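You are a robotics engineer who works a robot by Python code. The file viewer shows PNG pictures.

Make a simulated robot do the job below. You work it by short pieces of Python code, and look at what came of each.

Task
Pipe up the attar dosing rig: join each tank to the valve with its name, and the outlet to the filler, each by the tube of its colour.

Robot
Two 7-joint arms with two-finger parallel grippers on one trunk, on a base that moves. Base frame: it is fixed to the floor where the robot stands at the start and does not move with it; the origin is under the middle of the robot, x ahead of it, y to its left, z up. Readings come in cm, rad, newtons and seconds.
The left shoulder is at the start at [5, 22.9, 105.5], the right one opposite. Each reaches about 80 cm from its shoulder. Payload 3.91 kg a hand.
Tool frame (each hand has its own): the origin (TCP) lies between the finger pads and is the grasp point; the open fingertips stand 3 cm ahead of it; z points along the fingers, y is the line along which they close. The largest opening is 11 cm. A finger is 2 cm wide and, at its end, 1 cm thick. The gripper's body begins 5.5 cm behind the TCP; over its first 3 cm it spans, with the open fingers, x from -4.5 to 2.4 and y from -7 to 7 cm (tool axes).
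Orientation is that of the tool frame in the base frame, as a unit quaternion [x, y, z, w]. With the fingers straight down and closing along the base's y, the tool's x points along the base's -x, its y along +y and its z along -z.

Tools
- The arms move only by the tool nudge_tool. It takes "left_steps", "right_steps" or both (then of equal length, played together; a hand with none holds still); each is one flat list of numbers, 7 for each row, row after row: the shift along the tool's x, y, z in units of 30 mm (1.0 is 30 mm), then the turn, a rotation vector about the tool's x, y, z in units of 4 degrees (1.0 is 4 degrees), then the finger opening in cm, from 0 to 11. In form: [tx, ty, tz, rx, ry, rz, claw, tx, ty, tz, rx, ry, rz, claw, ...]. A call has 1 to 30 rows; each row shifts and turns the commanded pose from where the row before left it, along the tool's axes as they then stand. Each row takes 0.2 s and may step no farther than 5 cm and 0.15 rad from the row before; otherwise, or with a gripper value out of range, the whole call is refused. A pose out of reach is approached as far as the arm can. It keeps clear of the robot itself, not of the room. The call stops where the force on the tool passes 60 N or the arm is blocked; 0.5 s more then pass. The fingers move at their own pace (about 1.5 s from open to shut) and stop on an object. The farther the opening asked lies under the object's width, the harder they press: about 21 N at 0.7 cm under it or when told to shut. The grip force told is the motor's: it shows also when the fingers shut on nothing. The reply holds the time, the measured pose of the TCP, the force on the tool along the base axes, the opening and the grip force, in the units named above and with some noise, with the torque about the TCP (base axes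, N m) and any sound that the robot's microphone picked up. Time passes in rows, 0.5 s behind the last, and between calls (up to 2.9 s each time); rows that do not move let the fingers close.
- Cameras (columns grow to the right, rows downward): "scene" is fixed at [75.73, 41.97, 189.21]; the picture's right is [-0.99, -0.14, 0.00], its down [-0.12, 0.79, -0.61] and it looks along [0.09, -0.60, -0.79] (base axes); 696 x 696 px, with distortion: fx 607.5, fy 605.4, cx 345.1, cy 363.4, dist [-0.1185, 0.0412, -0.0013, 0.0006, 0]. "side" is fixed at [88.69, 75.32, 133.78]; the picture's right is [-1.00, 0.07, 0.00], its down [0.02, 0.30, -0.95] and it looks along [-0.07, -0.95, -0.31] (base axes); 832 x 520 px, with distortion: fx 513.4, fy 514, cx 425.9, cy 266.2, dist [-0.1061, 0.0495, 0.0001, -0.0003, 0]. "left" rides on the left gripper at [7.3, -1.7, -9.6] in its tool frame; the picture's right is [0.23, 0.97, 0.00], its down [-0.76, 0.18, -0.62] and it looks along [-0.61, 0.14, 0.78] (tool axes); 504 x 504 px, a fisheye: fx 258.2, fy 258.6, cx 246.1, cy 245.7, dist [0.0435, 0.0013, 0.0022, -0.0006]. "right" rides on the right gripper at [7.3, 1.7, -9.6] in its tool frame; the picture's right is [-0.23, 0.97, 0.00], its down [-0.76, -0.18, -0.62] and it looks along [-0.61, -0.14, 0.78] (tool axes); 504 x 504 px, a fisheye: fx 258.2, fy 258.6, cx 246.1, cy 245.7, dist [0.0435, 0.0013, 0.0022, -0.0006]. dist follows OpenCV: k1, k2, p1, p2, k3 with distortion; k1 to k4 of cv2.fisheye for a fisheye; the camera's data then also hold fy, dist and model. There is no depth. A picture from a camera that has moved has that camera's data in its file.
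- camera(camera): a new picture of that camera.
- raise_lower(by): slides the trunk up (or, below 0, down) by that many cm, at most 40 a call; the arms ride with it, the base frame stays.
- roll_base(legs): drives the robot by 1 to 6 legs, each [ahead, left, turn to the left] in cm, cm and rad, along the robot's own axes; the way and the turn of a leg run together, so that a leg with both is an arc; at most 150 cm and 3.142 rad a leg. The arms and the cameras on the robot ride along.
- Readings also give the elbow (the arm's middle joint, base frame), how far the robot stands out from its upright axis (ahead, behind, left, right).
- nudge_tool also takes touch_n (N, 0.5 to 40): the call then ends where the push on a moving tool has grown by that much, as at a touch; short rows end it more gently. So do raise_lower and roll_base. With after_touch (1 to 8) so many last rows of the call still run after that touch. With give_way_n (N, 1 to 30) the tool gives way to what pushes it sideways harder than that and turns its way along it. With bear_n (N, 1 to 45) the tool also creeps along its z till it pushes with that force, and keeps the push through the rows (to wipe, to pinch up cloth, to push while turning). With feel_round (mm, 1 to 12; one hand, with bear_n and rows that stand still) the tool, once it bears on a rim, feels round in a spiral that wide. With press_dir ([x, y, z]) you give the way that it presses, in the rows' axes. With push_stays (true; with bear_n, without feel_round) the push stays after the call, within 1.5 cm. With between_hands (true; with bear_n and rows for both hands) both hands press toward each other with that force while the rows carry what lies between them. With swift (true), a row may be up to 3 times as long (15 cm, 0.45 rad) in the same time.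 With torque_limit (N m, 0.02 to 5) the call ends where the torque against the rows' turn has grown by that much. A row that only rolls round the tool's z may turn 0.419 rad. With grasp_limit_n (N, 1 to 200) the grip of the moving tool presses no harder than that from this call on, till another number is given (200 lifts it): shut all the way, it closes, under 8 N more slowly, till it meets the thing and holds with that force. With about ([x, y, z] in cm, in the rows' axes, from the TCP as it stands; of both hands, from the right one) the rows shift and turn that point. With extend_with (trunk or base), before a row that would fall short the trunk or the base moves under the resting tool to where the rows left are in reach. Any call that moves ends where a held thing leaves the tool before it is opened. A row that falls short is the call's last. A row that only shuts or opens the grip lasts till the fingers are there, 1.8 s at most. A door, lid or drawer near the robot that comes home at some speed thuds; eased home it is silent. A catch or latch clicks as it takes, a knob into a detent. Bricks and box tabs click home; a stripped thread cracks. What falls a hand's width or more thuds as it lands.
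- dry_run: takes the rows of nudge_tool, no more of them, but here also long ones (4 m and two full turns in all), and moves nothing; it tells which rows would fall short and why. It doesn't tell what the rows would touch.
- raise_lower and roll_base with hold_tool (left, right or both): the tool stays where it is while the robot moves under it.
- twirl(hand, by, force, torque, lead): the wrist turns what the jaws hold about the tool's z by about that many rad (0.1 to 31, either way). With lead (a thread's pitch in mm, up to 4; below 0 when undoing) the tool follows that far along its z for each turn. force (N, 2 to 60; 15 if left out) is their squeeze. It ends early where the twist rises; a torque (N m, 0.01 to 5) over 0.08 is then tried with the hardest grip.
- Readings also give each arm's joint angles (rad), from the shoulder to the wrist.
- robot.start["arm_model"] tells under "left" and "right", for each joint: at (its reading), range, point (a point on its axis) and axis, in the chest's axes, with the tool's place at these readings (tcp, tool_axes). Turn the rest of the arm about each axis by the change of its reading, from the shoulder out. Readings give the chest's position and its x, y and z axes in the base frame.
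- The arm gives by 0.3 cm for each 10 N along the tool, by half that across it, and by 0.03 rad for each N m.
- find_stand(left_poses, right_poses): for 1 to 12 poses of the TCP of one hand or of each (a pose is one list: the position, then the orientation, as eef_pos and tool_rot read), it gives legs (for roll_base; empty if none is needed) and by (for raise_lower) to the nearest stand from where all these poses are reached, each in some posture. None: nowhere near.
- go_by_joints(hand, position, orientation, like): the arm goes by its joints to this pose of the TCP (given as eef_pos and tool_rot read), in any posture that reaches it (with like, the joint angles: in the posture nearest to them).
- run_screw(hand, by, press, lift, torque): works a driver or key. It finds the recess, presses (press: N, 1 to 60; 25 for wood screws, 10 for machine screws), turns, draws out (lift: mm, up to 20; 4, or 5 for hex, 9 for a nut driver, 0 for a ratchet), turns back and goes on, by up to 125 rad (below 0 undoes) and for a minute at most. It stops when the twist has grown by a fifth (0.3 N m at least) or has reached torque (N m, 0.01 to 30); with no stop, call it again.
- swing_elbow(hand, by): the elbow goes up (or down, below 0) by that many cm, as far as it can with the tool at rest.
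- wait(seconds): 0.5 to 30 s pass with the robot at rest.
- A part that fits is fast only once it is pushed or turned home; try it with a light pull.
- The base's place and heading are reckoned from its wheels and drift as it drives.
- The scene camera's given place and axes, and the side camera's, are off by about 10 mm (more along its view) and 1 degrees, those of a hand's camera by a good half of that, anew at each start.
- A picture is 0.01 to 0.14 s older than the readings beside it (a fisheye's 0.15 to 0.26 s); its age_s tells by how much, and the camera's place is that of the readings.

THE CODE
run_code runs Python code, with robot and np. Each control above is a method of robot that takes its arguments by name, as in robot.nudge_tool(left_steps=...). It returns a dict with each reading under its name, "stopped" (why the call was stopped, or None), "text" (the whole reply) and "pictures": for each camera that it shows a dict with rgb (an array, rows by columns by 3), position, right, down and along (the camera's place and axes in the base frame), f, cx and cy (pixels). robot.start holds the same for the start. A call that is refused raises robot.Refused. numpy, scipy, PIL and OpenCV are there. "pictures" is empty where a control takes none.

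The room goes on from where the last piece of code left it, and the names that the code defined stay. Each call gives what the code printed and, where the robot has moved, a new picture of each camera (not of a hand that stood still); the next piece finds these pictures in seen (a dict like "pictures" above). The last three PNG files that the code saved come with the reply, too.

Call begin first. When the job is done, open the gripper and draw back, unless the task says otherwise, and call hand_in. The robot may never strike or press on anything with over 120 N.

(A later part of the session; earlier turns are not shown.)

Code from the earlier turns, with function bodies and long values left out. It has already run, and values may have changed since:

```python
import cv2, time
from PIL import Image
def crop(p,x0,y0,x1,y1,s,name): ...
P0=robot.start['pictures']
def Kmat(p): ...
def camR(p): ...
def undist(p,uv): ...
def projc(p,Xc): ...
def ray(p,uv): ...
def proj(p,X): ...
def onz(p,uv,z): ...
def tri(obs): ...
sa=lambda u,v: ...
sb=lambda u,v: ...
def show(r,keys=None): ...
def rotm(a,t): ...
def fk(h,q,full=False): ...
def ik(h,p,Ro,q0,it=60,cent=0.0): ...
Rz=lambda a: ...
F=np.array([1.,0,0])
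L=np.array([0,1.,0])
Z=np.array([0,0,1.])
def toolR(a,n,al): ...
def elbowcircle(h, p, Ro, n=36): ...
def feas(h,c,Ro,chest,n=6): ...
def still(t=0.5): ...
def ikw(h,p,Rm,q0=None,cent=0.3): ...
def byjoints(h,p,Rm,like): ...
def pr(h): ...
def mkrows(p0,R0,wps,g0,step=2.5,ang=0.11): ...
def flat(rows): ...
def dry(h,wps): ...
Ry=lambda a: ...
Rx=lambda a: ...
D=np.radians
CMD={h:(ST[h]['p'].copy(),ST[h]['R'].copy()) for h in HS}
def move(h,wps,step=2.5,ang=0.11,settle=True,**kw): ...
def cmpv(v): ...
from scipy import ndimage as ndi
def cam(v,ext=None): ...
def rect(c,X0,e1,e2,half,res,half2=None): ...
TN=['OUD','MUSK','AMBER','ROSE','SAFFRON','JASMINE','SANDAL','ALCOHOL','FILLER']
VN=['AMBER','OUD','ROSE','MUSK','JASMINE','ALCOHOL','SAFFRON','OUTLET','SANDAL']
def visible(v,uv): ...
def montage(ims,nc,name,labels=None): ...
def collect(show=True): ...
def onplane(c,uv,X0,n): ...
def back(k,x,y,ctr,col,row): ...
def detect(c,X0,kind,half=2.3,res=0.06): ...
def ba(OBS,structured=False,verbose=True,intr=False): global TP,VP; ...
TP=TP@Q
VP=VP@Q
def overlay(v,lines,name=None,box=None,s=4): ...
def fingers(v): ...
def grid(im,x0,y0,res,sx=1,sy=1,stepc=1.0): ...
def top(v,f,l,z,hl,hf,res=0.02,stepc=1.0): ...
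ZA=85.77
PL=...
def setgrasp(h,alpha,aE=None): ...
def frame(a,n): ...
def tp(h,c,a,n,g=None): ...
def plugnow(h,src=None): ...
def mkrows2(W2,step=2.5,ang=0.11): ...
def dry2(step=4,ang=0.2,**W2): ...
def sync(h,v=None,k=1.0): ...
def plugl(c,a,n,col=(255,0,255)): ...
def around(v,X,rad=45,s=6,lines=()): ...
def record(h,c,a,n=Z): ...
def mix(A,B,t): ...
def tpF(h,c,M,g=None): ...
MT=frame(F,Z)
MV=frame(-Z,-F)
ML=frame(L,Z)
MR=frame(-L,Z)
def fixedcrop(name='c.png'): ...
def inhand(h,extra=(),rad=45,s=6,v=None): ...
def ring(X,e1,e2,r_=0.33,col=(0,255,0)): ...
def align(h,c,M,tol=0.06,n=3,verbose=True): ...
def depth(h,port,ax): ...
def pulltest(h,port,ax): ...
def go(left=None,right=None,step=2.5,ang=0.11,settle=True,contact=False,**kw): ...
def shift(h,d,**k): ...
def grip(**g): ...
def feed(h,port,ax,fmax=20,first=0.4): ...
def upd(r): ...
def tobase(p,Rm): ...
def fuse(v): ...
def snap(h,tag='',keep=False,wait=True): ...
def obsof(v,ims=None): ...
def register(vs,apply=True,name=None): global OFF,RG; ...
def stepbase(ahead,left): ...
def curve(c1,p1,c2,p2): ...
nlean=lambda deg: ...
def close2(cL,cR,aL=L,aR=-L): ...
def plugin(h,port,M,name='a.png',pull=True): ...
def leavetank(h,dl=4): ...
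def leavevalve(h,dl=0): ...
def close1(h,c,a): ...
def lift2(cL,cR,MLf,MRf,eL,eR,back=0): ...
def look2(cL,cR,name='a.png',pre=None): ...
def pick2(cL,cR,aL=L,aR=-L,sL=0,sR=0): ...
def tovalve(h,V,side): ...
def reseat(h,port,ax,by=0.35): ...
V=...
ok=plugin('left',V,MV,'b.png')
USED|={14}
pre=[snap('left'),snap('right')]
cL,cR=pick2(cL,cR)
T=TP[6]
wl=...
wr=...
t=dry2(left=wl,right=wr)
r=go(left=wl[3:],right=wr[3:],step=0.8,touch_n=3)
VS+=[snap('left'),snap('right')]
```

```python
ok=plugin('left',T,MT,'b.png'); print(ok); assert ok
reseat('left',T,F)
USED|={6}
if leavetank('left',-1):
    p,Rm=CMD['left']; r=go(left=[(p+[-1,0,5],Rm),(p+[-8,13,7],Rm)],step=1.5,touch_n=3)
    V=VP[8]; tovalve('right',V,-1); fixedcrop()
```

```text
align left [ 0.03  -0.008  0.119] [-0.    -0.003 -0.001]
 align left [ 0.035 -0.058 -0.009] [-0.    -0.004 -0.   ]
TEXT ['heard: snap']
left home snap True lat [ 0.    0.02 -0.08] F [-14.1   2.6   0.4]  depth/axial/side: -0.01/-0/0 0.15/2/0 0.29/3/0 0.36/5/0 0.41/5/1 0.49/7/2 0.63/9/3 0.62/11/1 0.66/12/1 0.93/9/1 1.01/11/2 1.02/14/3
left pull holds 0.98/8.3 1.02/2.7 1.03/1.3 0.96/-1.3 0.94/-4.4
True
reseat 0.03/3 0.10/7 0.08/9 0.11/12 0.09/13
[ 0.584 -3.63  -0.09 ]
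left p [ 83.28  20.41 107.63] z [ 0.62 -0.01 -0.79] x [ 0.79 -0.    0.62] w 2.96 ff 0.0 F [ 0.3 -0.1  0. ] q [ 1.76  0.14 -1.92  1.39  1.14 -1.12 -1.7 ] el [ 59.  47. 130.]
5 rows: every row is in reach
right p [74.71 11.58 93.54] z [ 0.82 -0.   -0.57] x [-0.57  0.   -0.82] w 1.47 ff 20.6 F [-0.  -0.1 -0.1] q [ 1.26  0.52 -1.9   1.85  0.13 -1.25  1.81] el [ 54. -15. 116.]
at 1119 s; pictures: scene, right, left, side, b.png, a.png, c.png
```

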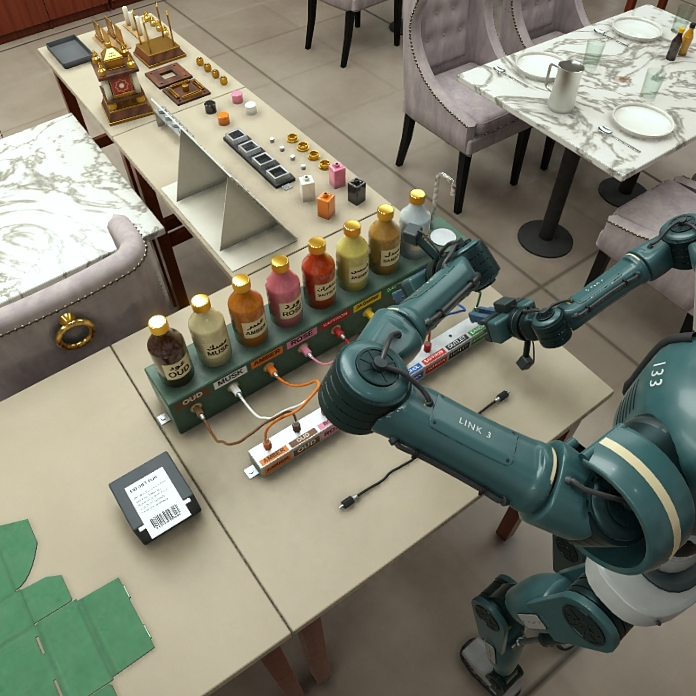

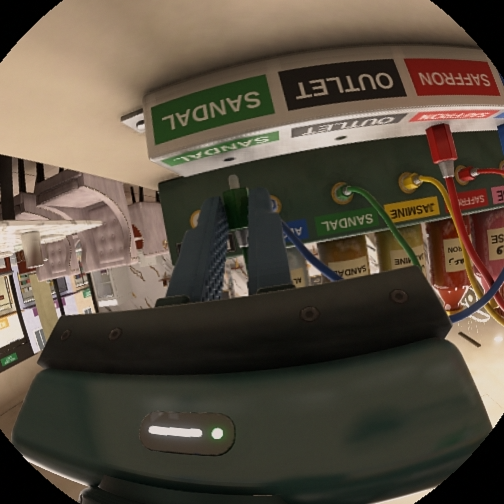

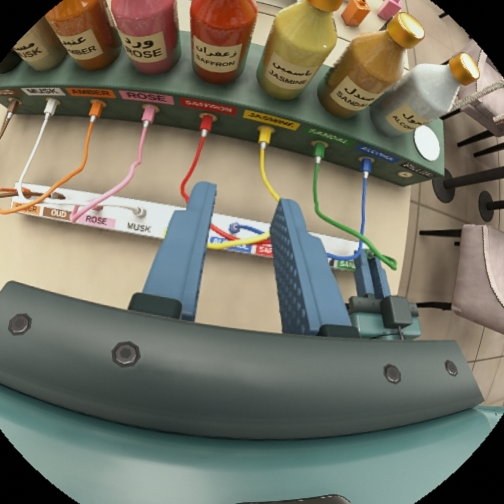

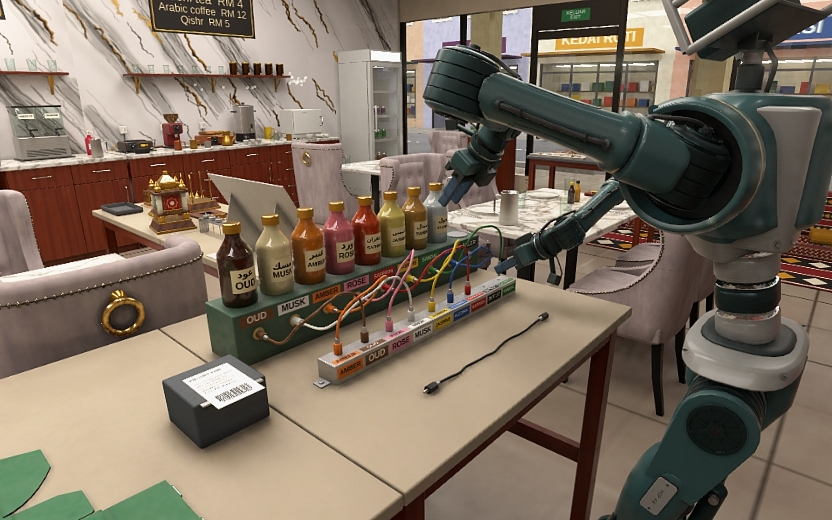

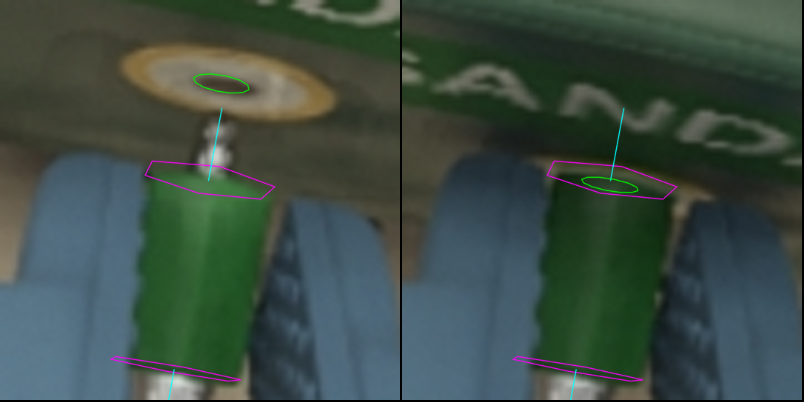

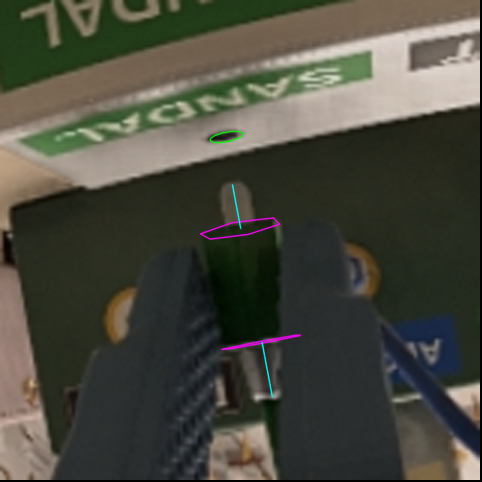

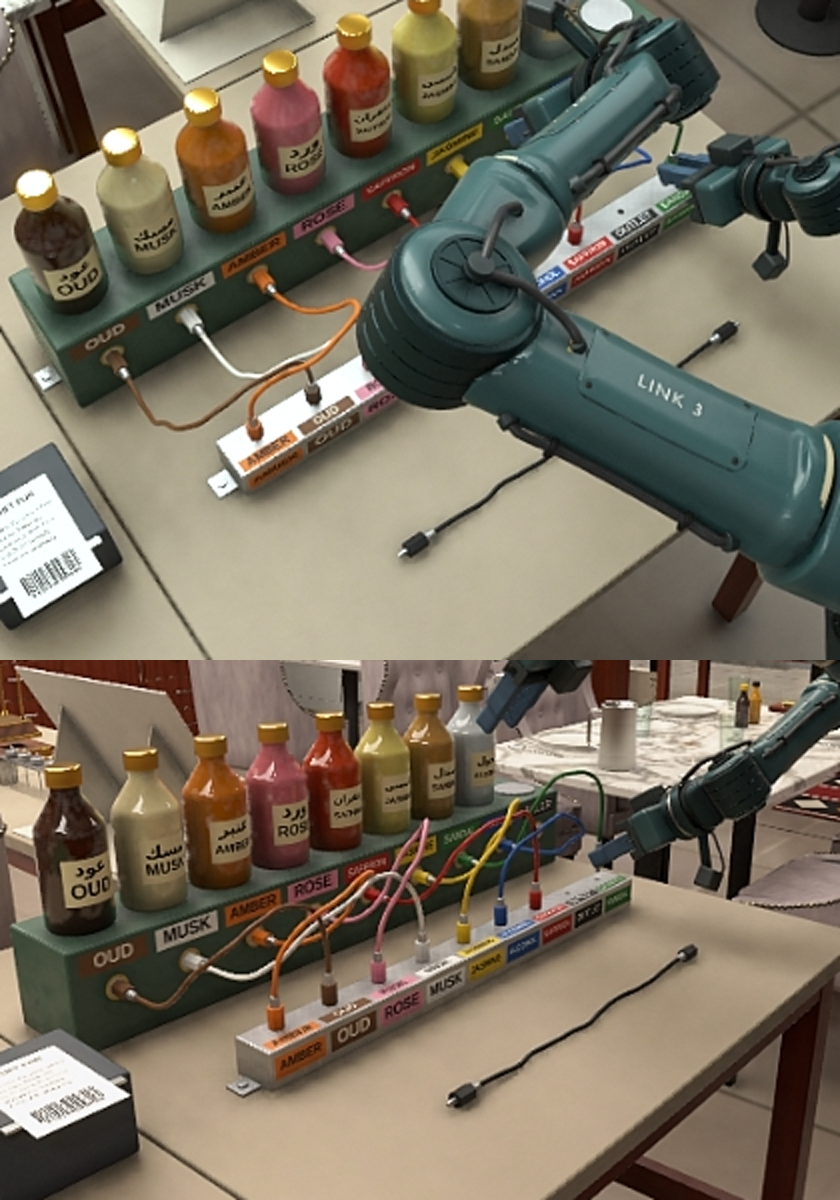

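```python
ok=plugin('right',V,MV,'b.png'); print(ok); assert ok
USED|={17}; assert leavevalve('right',0)
setgrasp('left',55,aE=0.08); setgrasp('right',52,aE=0.11)
cL=np.r_[PL['black'][0],ZA]; cR=np.r_[PL['black'][1],ZA]
wl=[tpF('left',[66,47,109],mix(MT,ML,0.5),2.4),tp('left',cL+[1,0,9],L,Z),tp('left',cL+[0,0,2],L,Z)]
wr=[tpF('right',[64,13,101],mix(MV,MR,0.5),2.4),tp('right',cR+[1,-1,9],-L,Z),tp('right',cR+[0,0,2],-L,Z)]
t=dry2(left=wl+[tp('left',cL,L,Z)],right=wr+[tp('right',cR,-L,Z)]); print(t); assert 'every row' in t
go(left=wl[:2],right=wr[:2],step=2.0,ang=0.11)
go(left=wl[2:],right=wr[2:],step=1.5); look2(cL,cR)
```

```text
align right [-0.022  0.068 -0.112] [-0.002 -0.007  0.   ]
 align right [0.099 0.028 0.057] [-0.004  0.005  0.   ]
 align right [-0.146  0.032  0.03 ] [0.004 0.    0.   ]
TEXT ['heard: snap']
right home snap True lat [ 0.04 -0.08  0.  ] F [-1.6 -1.9 13.6]  depth/axial/side: 0.04/0/1 0.24/3/2 0.31/3/1 0.31/5/1 0.37/5/3 0.42/8/2 0.48/10/2 0.50/11/2 0.77/9/2 0.91/10/2 0.92/11/2 0.91/14/3
right pull holds 0.86/10.1 0.96/4.4 0.93/3.1 0.96/-1.5 0.97/-2.6
True
right p [ 64.71  11.6  101.7 ] z [ 0.82 -0.   -0.57] x [-0.57 -0.   -0.82] w 2.99 ff 0.0 F [-0.  -0.2 -0.2] q [ 1.31  0.61 -1.84  2.31  0.19 -1.63  1.8 ] el [ 53. -18. 118.]
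15 rows: every row is in reach
left p [60.41 56.54 90.49] z [-0.    0.58 -0.82] x [0.   0.82 0.58] w 2.37 ff 0.1 F [ 0.1 -0.5 -0.1] q [ 1.57  0.92 -2.18  1.99  1.06 -1.59 -0.34] el [ 49.  68. 122.]
right p [60.35 19.67 90.2 ] z [-0.01 -0.61 -0.79] x [ 0.   -0.79  0.61] w 2.37 ff 0.0 F [ 0.1 -0.3 -0.2] q [ 1.48 -0.17 -2.08  1.37  1.56 -1.73 -0.03] el [ 58.   5. 120.]
at 1161 s; pictures: scene, right, left, side, b.png, a.png
```

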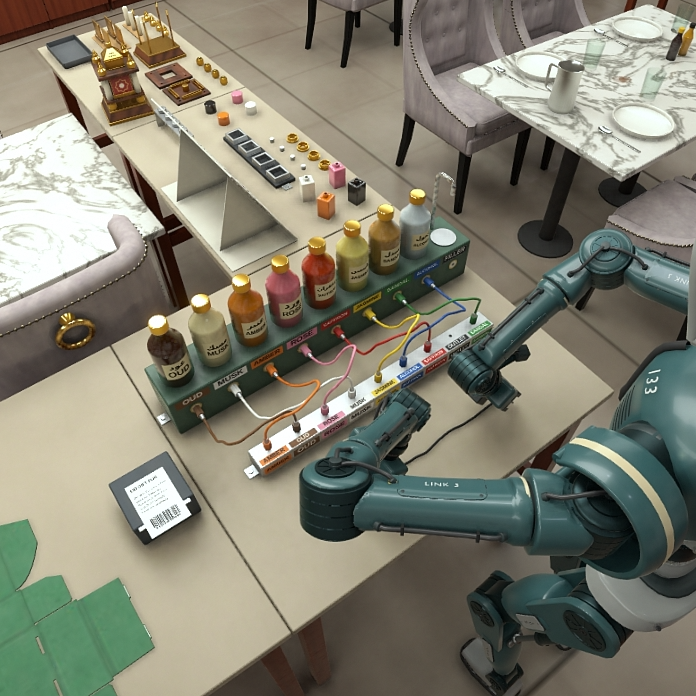

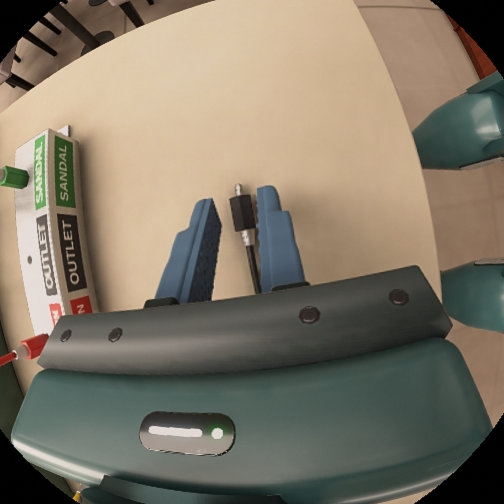

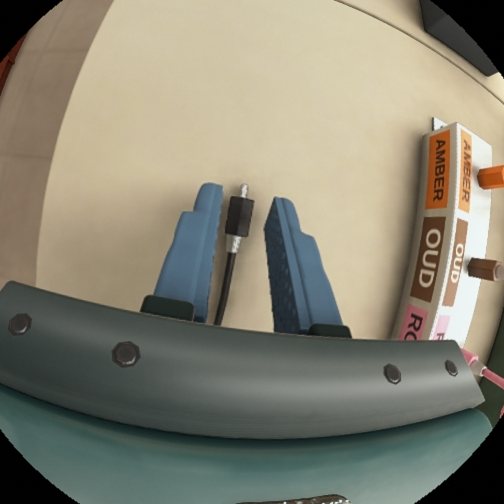

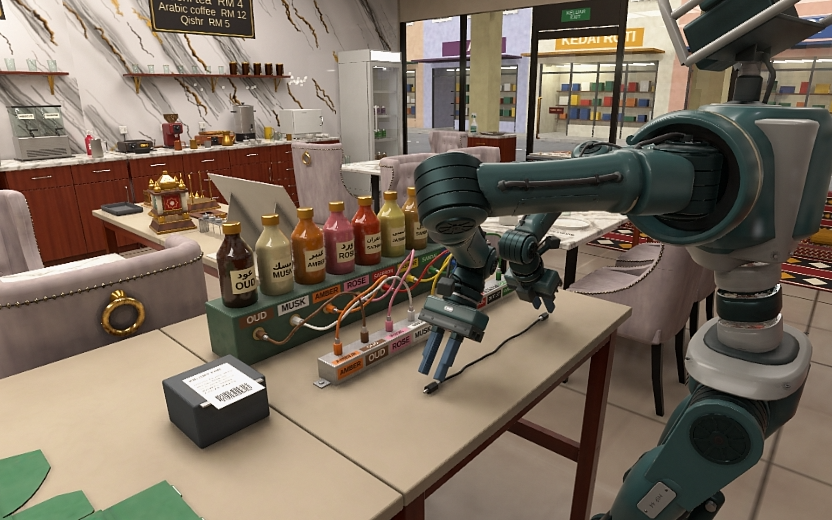

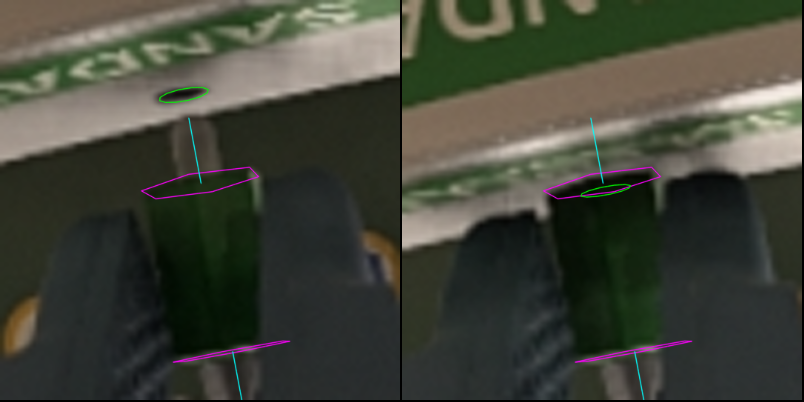

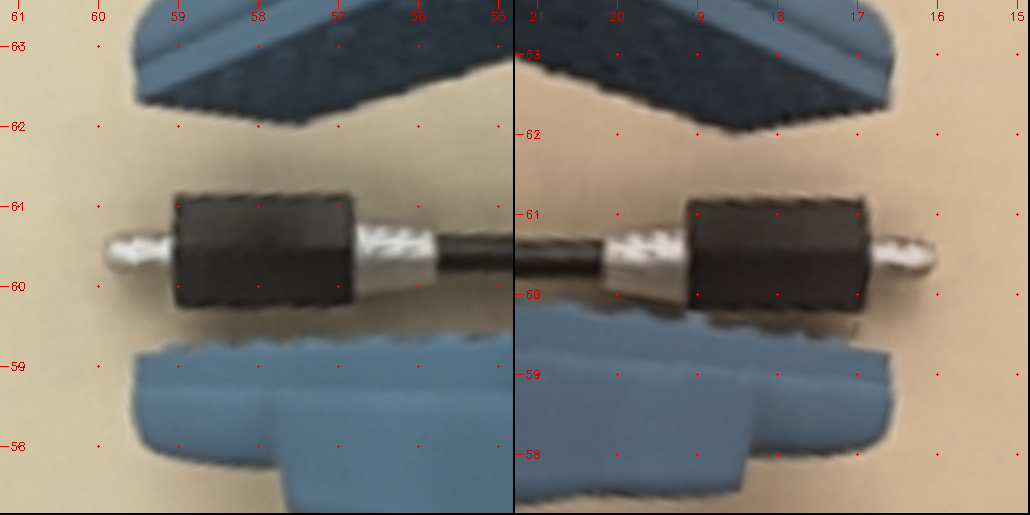

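```python
cL=np.array([60.42,57.93,ZA]); cR=np.array([60.48,18.0,ZA])
cL,cR=pick2(cL,cR)
lift2(cL,cR,MV,MT,[70.5,38,102.5],[69,12,107],back=3)
T=TP[8]
wr=[tpF('right',T+[-18,-3,17],MT),tpF('right',T+[-12,-3,14],MT),tpF('right',T+[-5.8,-2,8],MT),tpF('right',T+[-4.2,-0.5,3],MT),tpF('right',T+[-3.3,0,0],MT)]
wl=[tpF('left',[70.5,27,103],MV),tpF('left',[71,26,103],MV),tpF('left',[72,24,103],MV),tpF('left',[72,22.5,102],MV),tpF('left',[72,21.5,101.5],MV)]
t=dry2(left=wl,right=wr); print(t); assert 'every row' in t
r=go(left=wl[:2],right=wr[:2],step=1.5); assert not r['bad']
VS+=[snap('left'),snap('right')]
r=go(left=wl[2:3],right=wr[2:3],step=1.2,touch_n=3); assert not r['bad']
VS+=[snap('left'),snap('right')]
r=go(left=wl[3:],right=wr[3:],step=0.8,touch_n=3); pr('left'); pr('right')
VS+=[snap('left'),snap('right')]; register(VS,apply=False)
montage([inhand('left'),inhand('right',[ring(T,L,Z)])],2,'a.png')
```

```text
F [-0.022 -0.262  0.15 ] [ 0.217 -0.432 -0.28 ]
left grasp [0.049 0.    2.867] [0.817 0.    0.576]
right grasp [-0.217  0.     2.902] [0.789 0.    0.615]
w 1.47 1.47 F [-0.092  0.022 -0.03 ] [ 0.416 -0.207  0.01 ]
16 rows: every row is in reach
left p [ 68.2   38.01 104.4 ] z [ 0.82 -0.   -0.57] x [-0.57 -0.   -0.82] w 1.47 ff 20.0 F [ 0.   0.1 -0.2] q [ 1.48  0.9  -1.81  2.38  0.34 -1.43  1.69] el [ 49.  67. 121.]
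right p [ 67.32  11.94 109.38] z [ 0.61  0.   -0.79] x [ 0.79 -0.    0.61] w 1.47 ff 21.2 F [-0.1 -0.1 -0.1] q [ 2.08  0.52 -2.05  2.2   1.11 -1.21 -1.36] el [ 52. -16. 136.]
11 rows: every row is in reach
left p [ 69.78  21.66 103.41] z [ 0.82 -0.   -0.57] x [-0.57 -0.   -0.82] w 1.47 ff 21.1 F [-0.4  0.  -0.1] q [ 1.43  0.29 -1.74  2.03  0.42 -1.66  1.79] el [ 58.  51. 118.]
right p [86.97  4.63 93.39] z [ 0.61  0.   -0.79] x [ 0.79 -0.    0.61] w 1.47 ff 21.2 F [ 0.2  0.2 -0.3] q [ 1.63  0.42 -2.17  1.33  1.01 -0.69 -1.8 ] el [ 56. -13. 123.]
register n [0, 1, 1, 1, 0, 1, 0, 2, 1, 1, 1, 1, 1, 1] shift [ 0.067  0.017 -0.016] yaw -0.0015 rms 0.06 max 0.13
at 1195 s; pictures: scene, right, left, side, a.png
```

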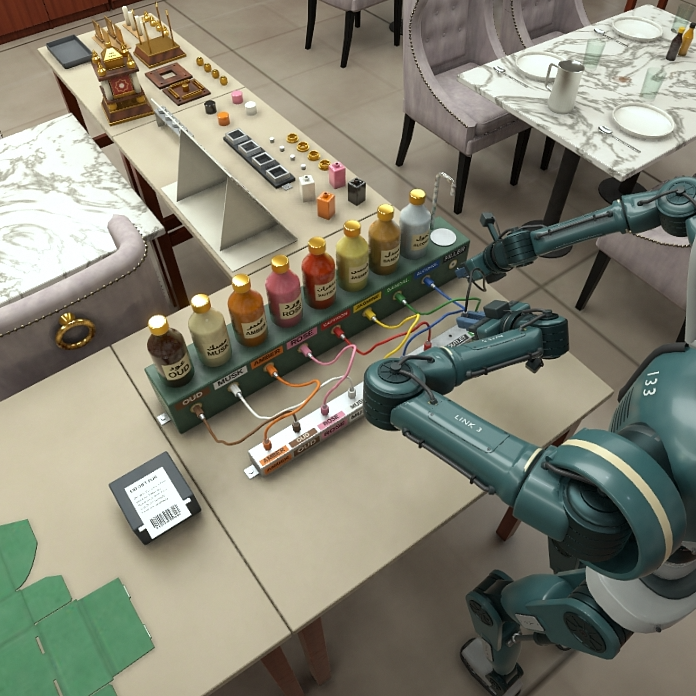

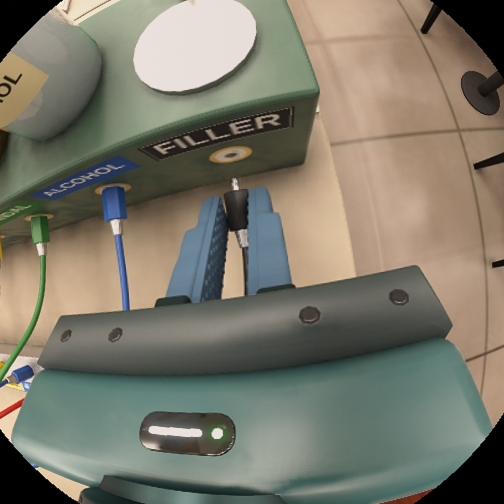

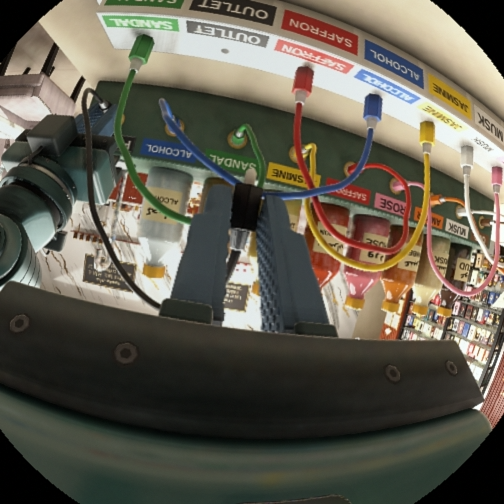

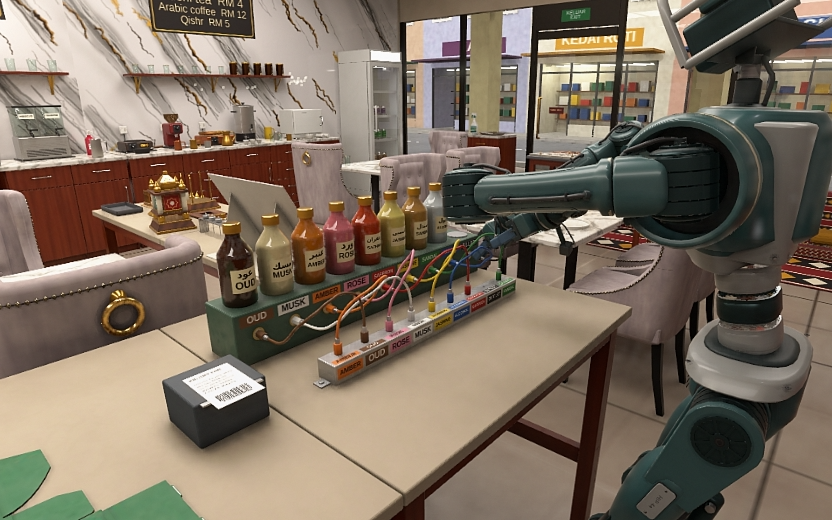

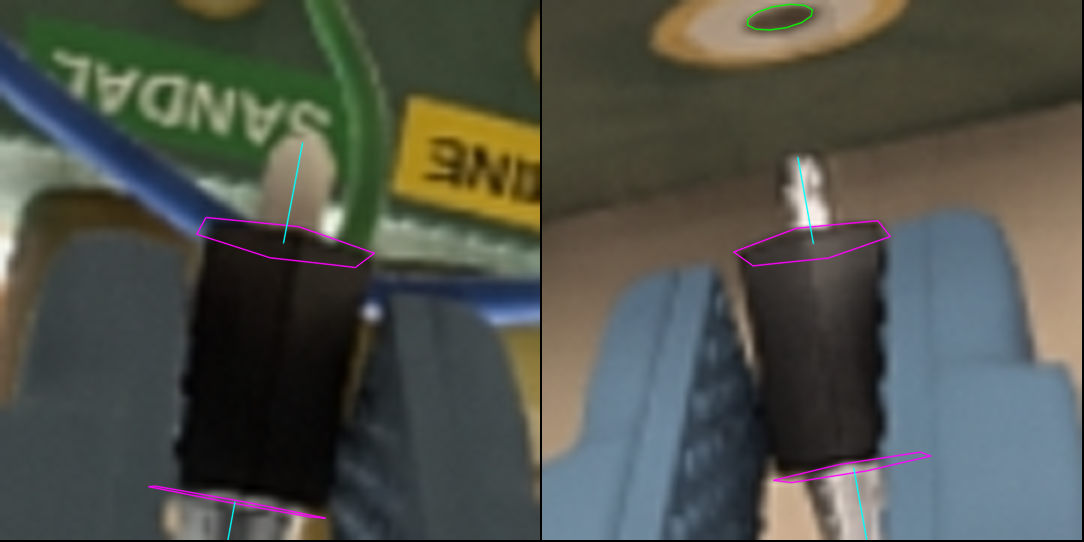

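```python
ok=plugin('right',T,MT,'b.png'); print(ok); assert ok
reseat('right',T,F)
USED|={8}
if leavetank('right',-5):
    p,Rm=CMD['right']; r=go(right=[(p+[-8,-4,2],Rm)],step=2)
    V=VP[7]; tovalve('left',V,0.5); fixedcrop()
```

```text
align right [ 0.028 -0.026  0.027] [-0.     0.006  0.004]
TEXT ['heard: snap']
right home snap True lat [0.   0.04 0.03] F [-15.3  -1.4  -0.8]  depth/axial/side: 0.11/2/1 0.14/2/2 0.29/3/2 0.30/5/2 0.37/6/1 0.49/8/2 0.53/10/1 0.62/12/3 0.84/9/2 0.91/9/2 0.97/13/1 0.96/15/2
right pull holds 0.97/11.2 0.91/4.3 0.90/2.5 0.88/-1.9 0.89/-3.7
True
reseat 0.03/2 0.03/5 0.06/8 0.09/10 0.11/14
[-0.776 -1.149  0.21 ]
right p [ 82.84  -0.67 107.56] z [ 0.61 -0.   -0.79] x [0.79 0.   0.61] w 2.96 ff 0.1 F [ 0.1  0.1 -0.1] q [ 1.96  0.7  -2.13  1.68  1.22 -0.87 -2.  ] el [ 50. -20. 132.]
5 rows: every row is in reach
left p [74.89 18.52 93.99] z [ 0.82 -0.   -0.57] x [-0.57 -0.   -0.82] w 1.47 ff 21.2 F [-0.5 -0.1 -0.4] q [ 1.28  0.16 -1.85  1.64  0.27 -1.42  1.82] el [ 58.  47. 114.]
at 1251 s; pictures: scene, right, left, side, b.png, a.png, c.png
```

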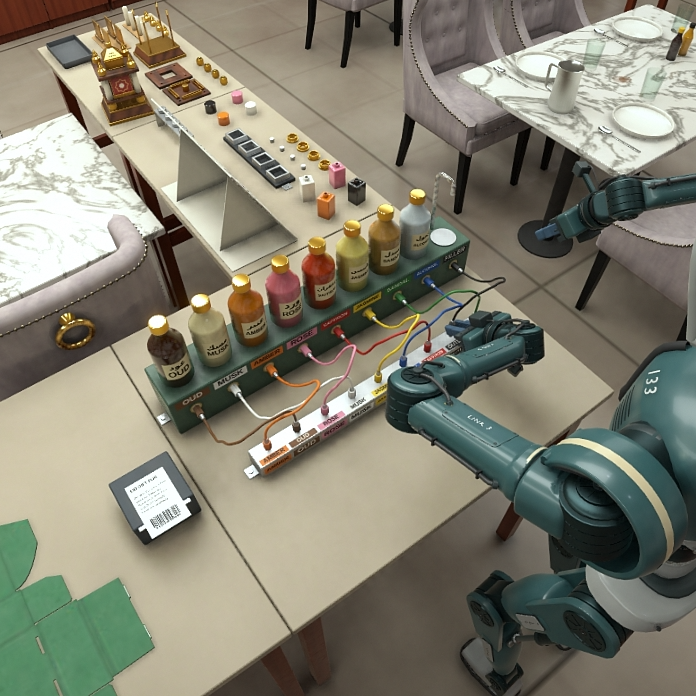

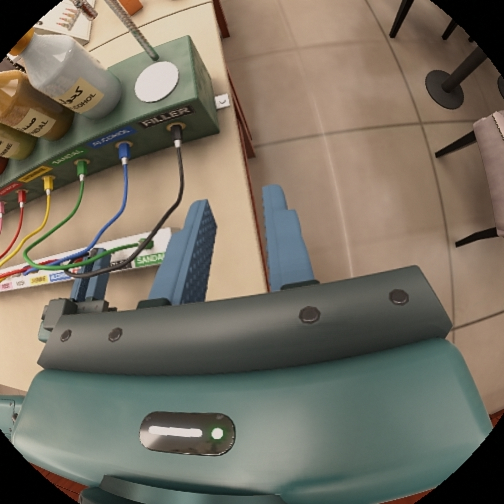

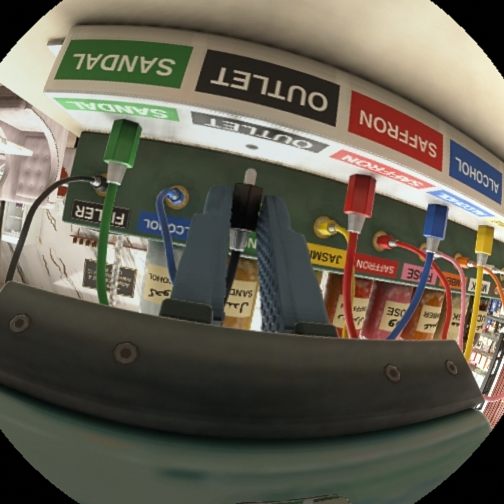

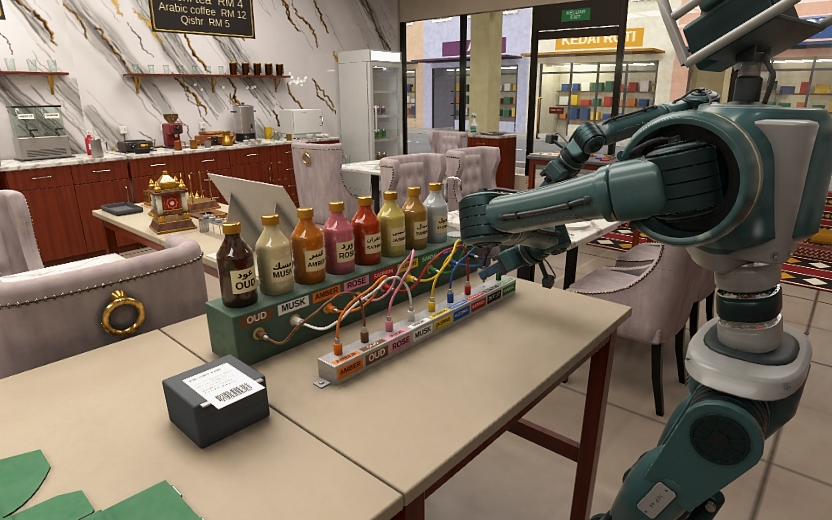

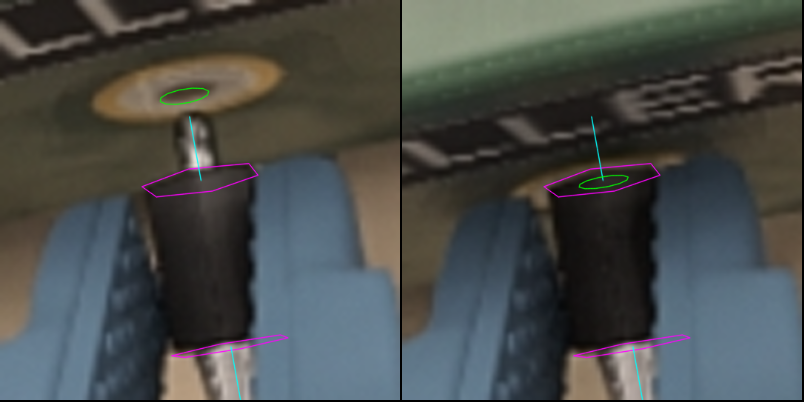

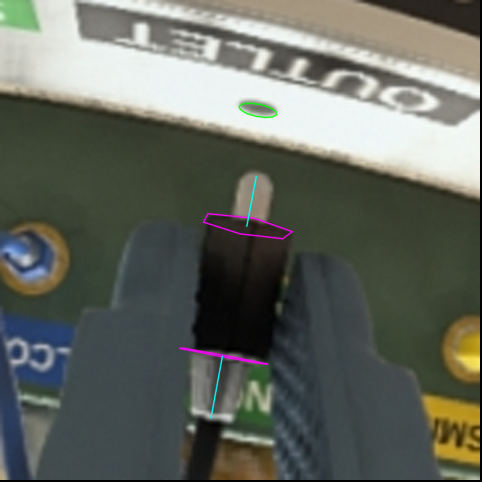

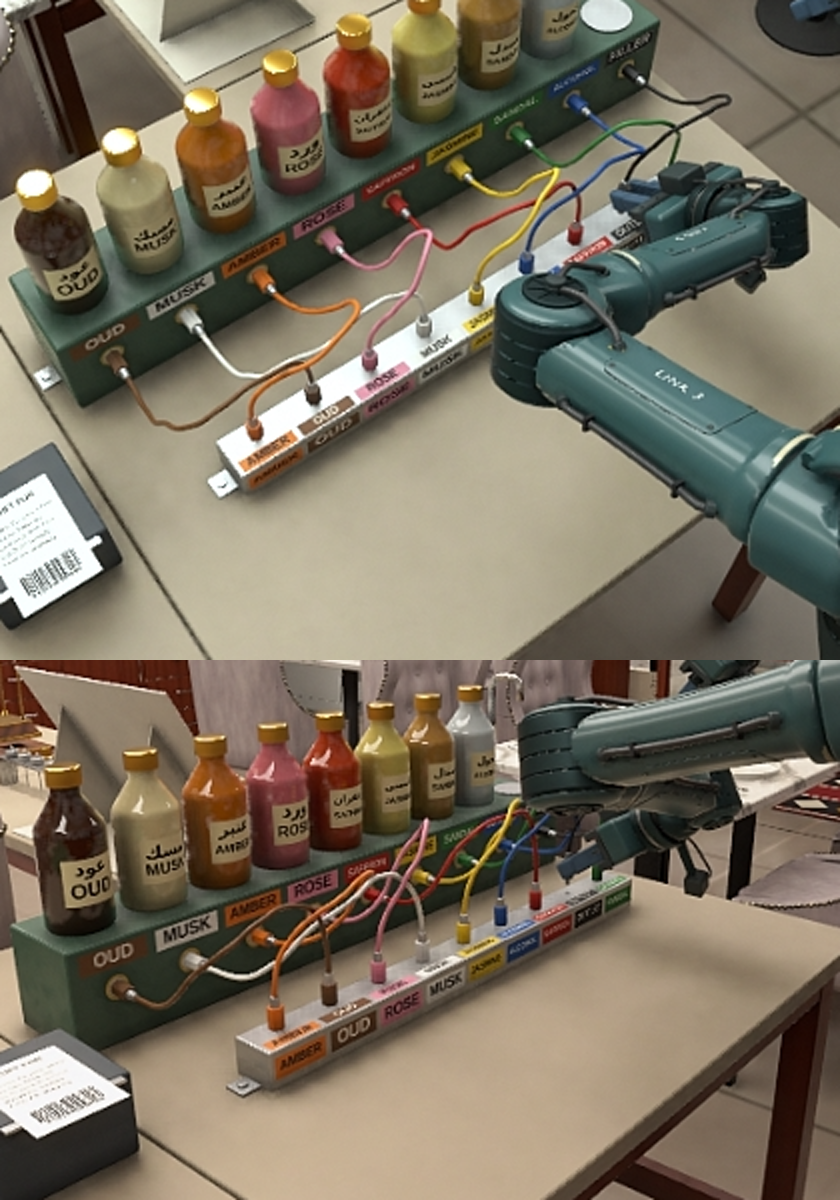

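```python
ok=plugin('left',V,MV,'b.png'); print(ok); assert ok
USED|={16}
grip(left=3.0); sync('left'); p,Rm=CMD['left']
r=go(left=[(p+[-3,0,1.0],Rm),(p+[-8,0,3],Rm)],step=1.0,touch_n=3); assert not r['bad']
grip(left=11)
INS=[]
for l in [18.2,38,58]:
    w=[([67.5,l,95.5],Rm)]; t=dry2(left=w); assert 'every row' in t,t
    r=go(left=w,step=1.5,touch_n=3); assert not r['bad']; INS.append(snap('left'))
ims=[]
for i in range(9):
    v=min(INS,key=lambda v:abs(v['P'][1]-VP[i][1])); c=VP[i]+Z*1.1
    im=rect(cam(v),VP[i]+Z*1.2,-L,-Z,2.2,0.02,2.6)[0]; cv2.line(im,(0,190),(20,190),(0,255,0),1); cv2.line(im,(200,190),(220,190),(0,255,0),1); ims.append(im)
montage(ims,5,'a.png',VN)
```

```text
align left [ 0.01  -0.069 -0.058] [-0.002  0.001  0.   ]
 align left [ 0.018 -0.035  0.067] [-0.002  0.001  0.   ]
TEXT ['heard: snap']
left home snap True lat [ 0.05 -0.    0.  ] F [-1.2  1.  13.9]  depth/axial/side: 0.03/0/1 0.10/1/0 0.16/2/0 0.26/4/0 0.38/6/0 0.38/7/2 0.40/8/1 0.48/10/1 0.44/12/1 0.76/8/3 0.93/9/1 0.96/11/1 0.96/14/2
left pull holds 0.95/10.2 0.94/6.5 0.93/3.2 0.95/-0.9 0.97/-2.7
True
at 1304 s; pictures: scene, left, side, b.png, a.png
```

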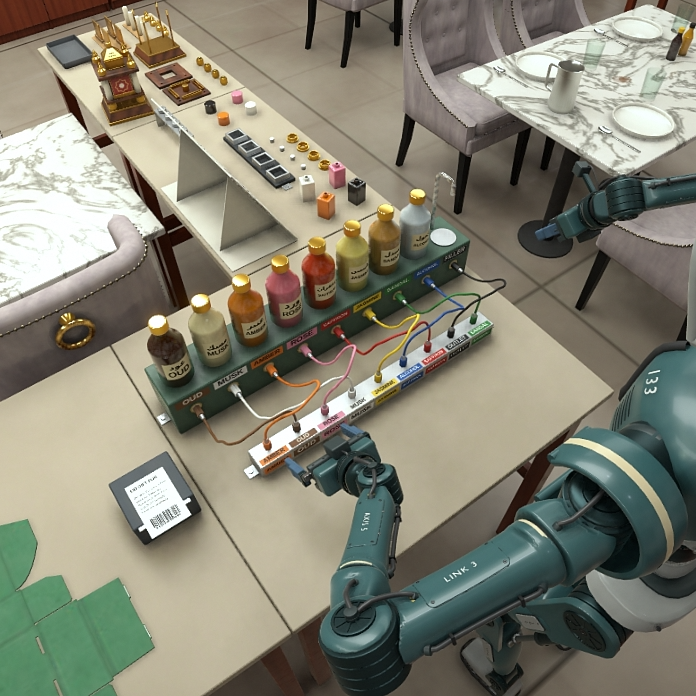

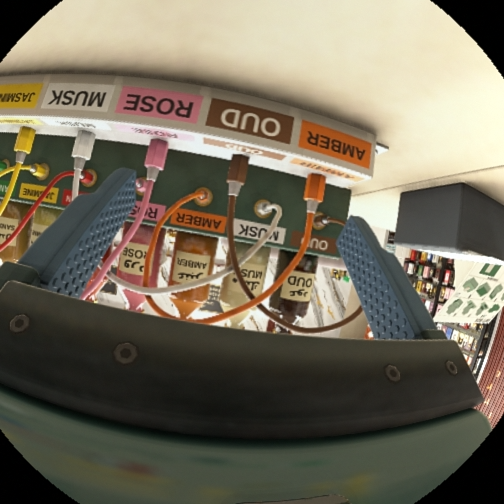

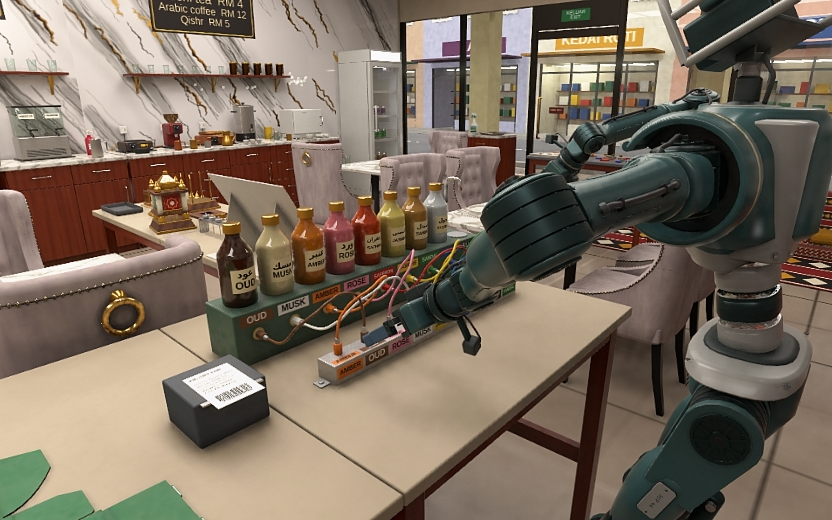

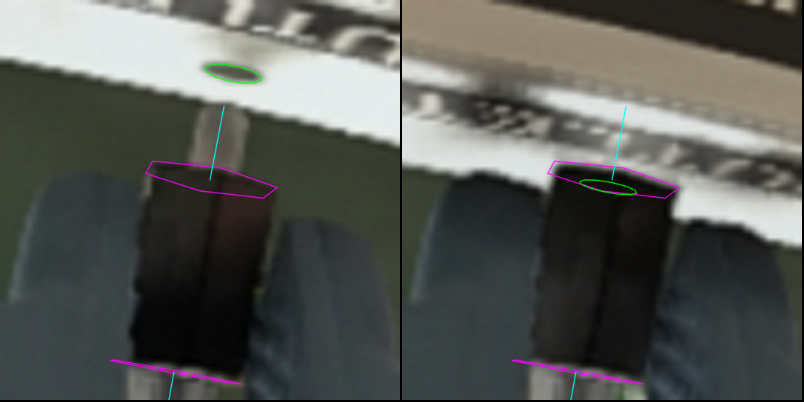

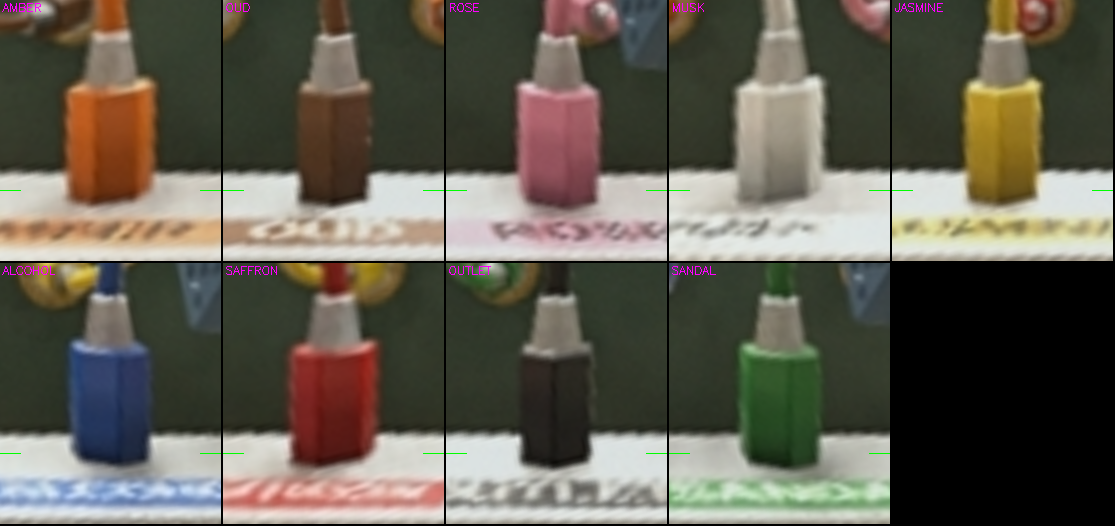

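```python
Rt2=toolR(F,Z,D(50)); INS=[]
wl=[([66,58,106],Rm),([70,56,114],Rm@Rz(D(90))),([80,60,114],Rt2)]
t=dry2(left=wl); print(t); assert 'every row' in t
go(left=wl,step=2); INS.append(snap('left'))
go(left=[([81,43,114],Rt2)],right=[([81,8,114],Rt2,11)],step=2); INS+=[snap('left'),snap('right')]
go(left=[([74,50,116],Rt2)],right=[([80,23,114],Rt2)],step=2); INS.append(snap('right'))
ims=[]
for i in range(9):
    v=min(INS,key=lambda v:abs(cam(v)['position'][1]-TP[i][1]))
    im=rect(cam(v),TP[i]-F*1.2,-L,-F,2.2,0.02,3.2)[0]
    for y in (100,260): cv2.line(im,(0,y),(25,y),(0,255,0),1); cv2.line(im,(195,y),(220,y),(0,255,0),1)
    ims.append(im)
montage(ims,5,'a.png',TN)
```

```text
19 rows: every row is in reach
at 1320 s; pictures: scene, right, left, side, a.png
```

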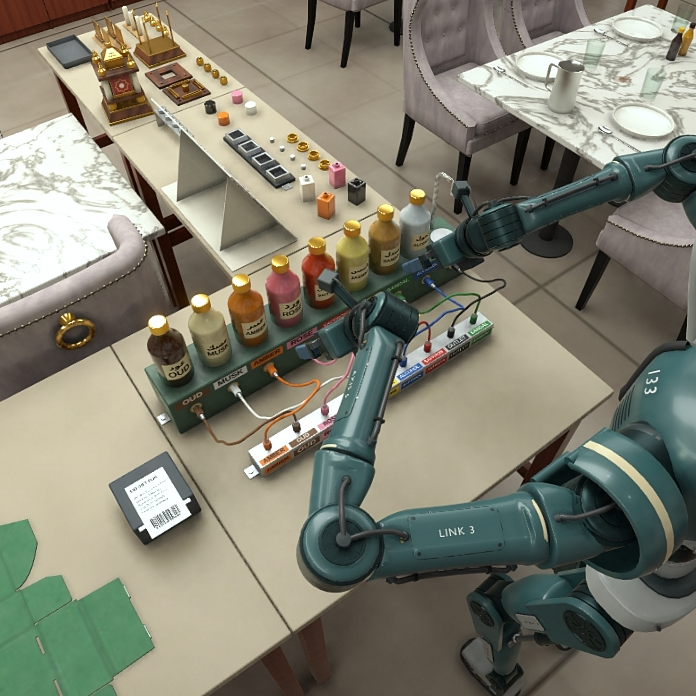

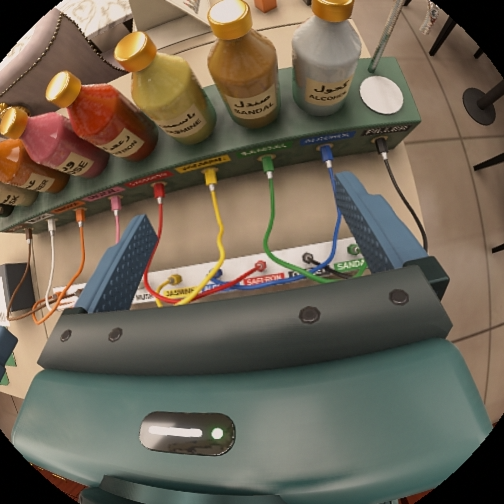

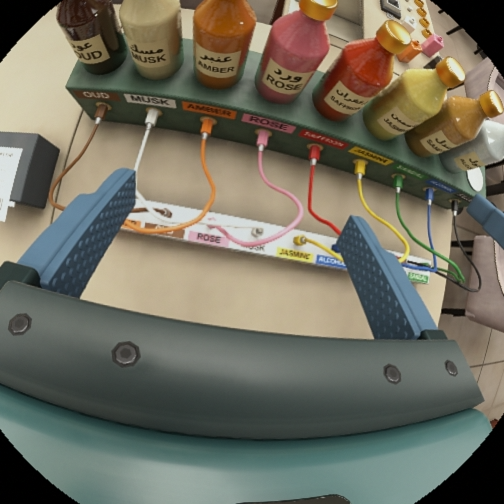

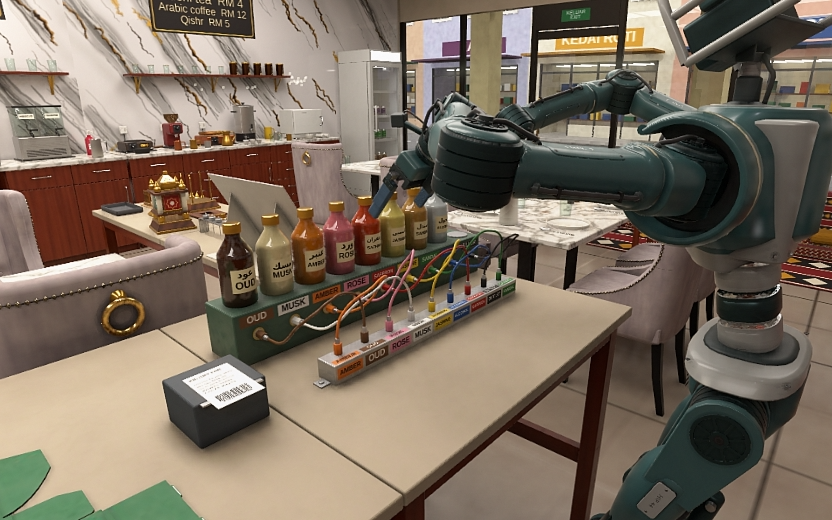

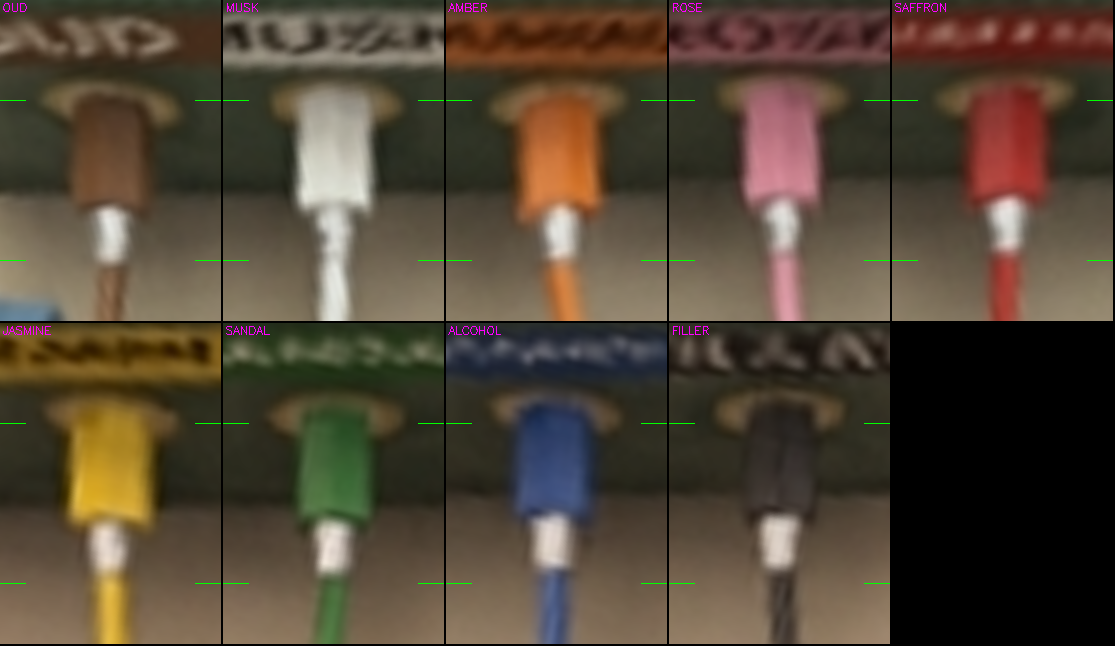

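```python
w=dict(left=[([70,48,116],Rt2,11)],right=[([70,4,116],Rt2,11)]); print(dry2(**w)); go(**w,step=2)
r=robot.roll_base(legs=[[-20,0,0]]); print(r['stopped']); r=robot.wait(seconds=5); print(r['left_gripper_width'],r['right_gripper_width'],[l for l in r['text'].split('\n') if 'heard' in l])
a=robot.camera(camera='scene')['pictures']['scene']; crop(a,130,170,560,520,2.6,'a.png')
d=np.abs(ndi.gaussian_filter(a['rgb'].astype(float),(1,1,0))-ndi.gaussian_filter(P0['scene']['rgb'].astype(float),(1,1,0))).max(2)
Image.fromarray(np.clip(d*4,0,255).astype(np.uint8)).save('b.png')
```

```text
6 rows: every row is in reach
None
10.97 10.96 []
at 1330 s; pictures: scene, right, left, side, a.png, b.png
```

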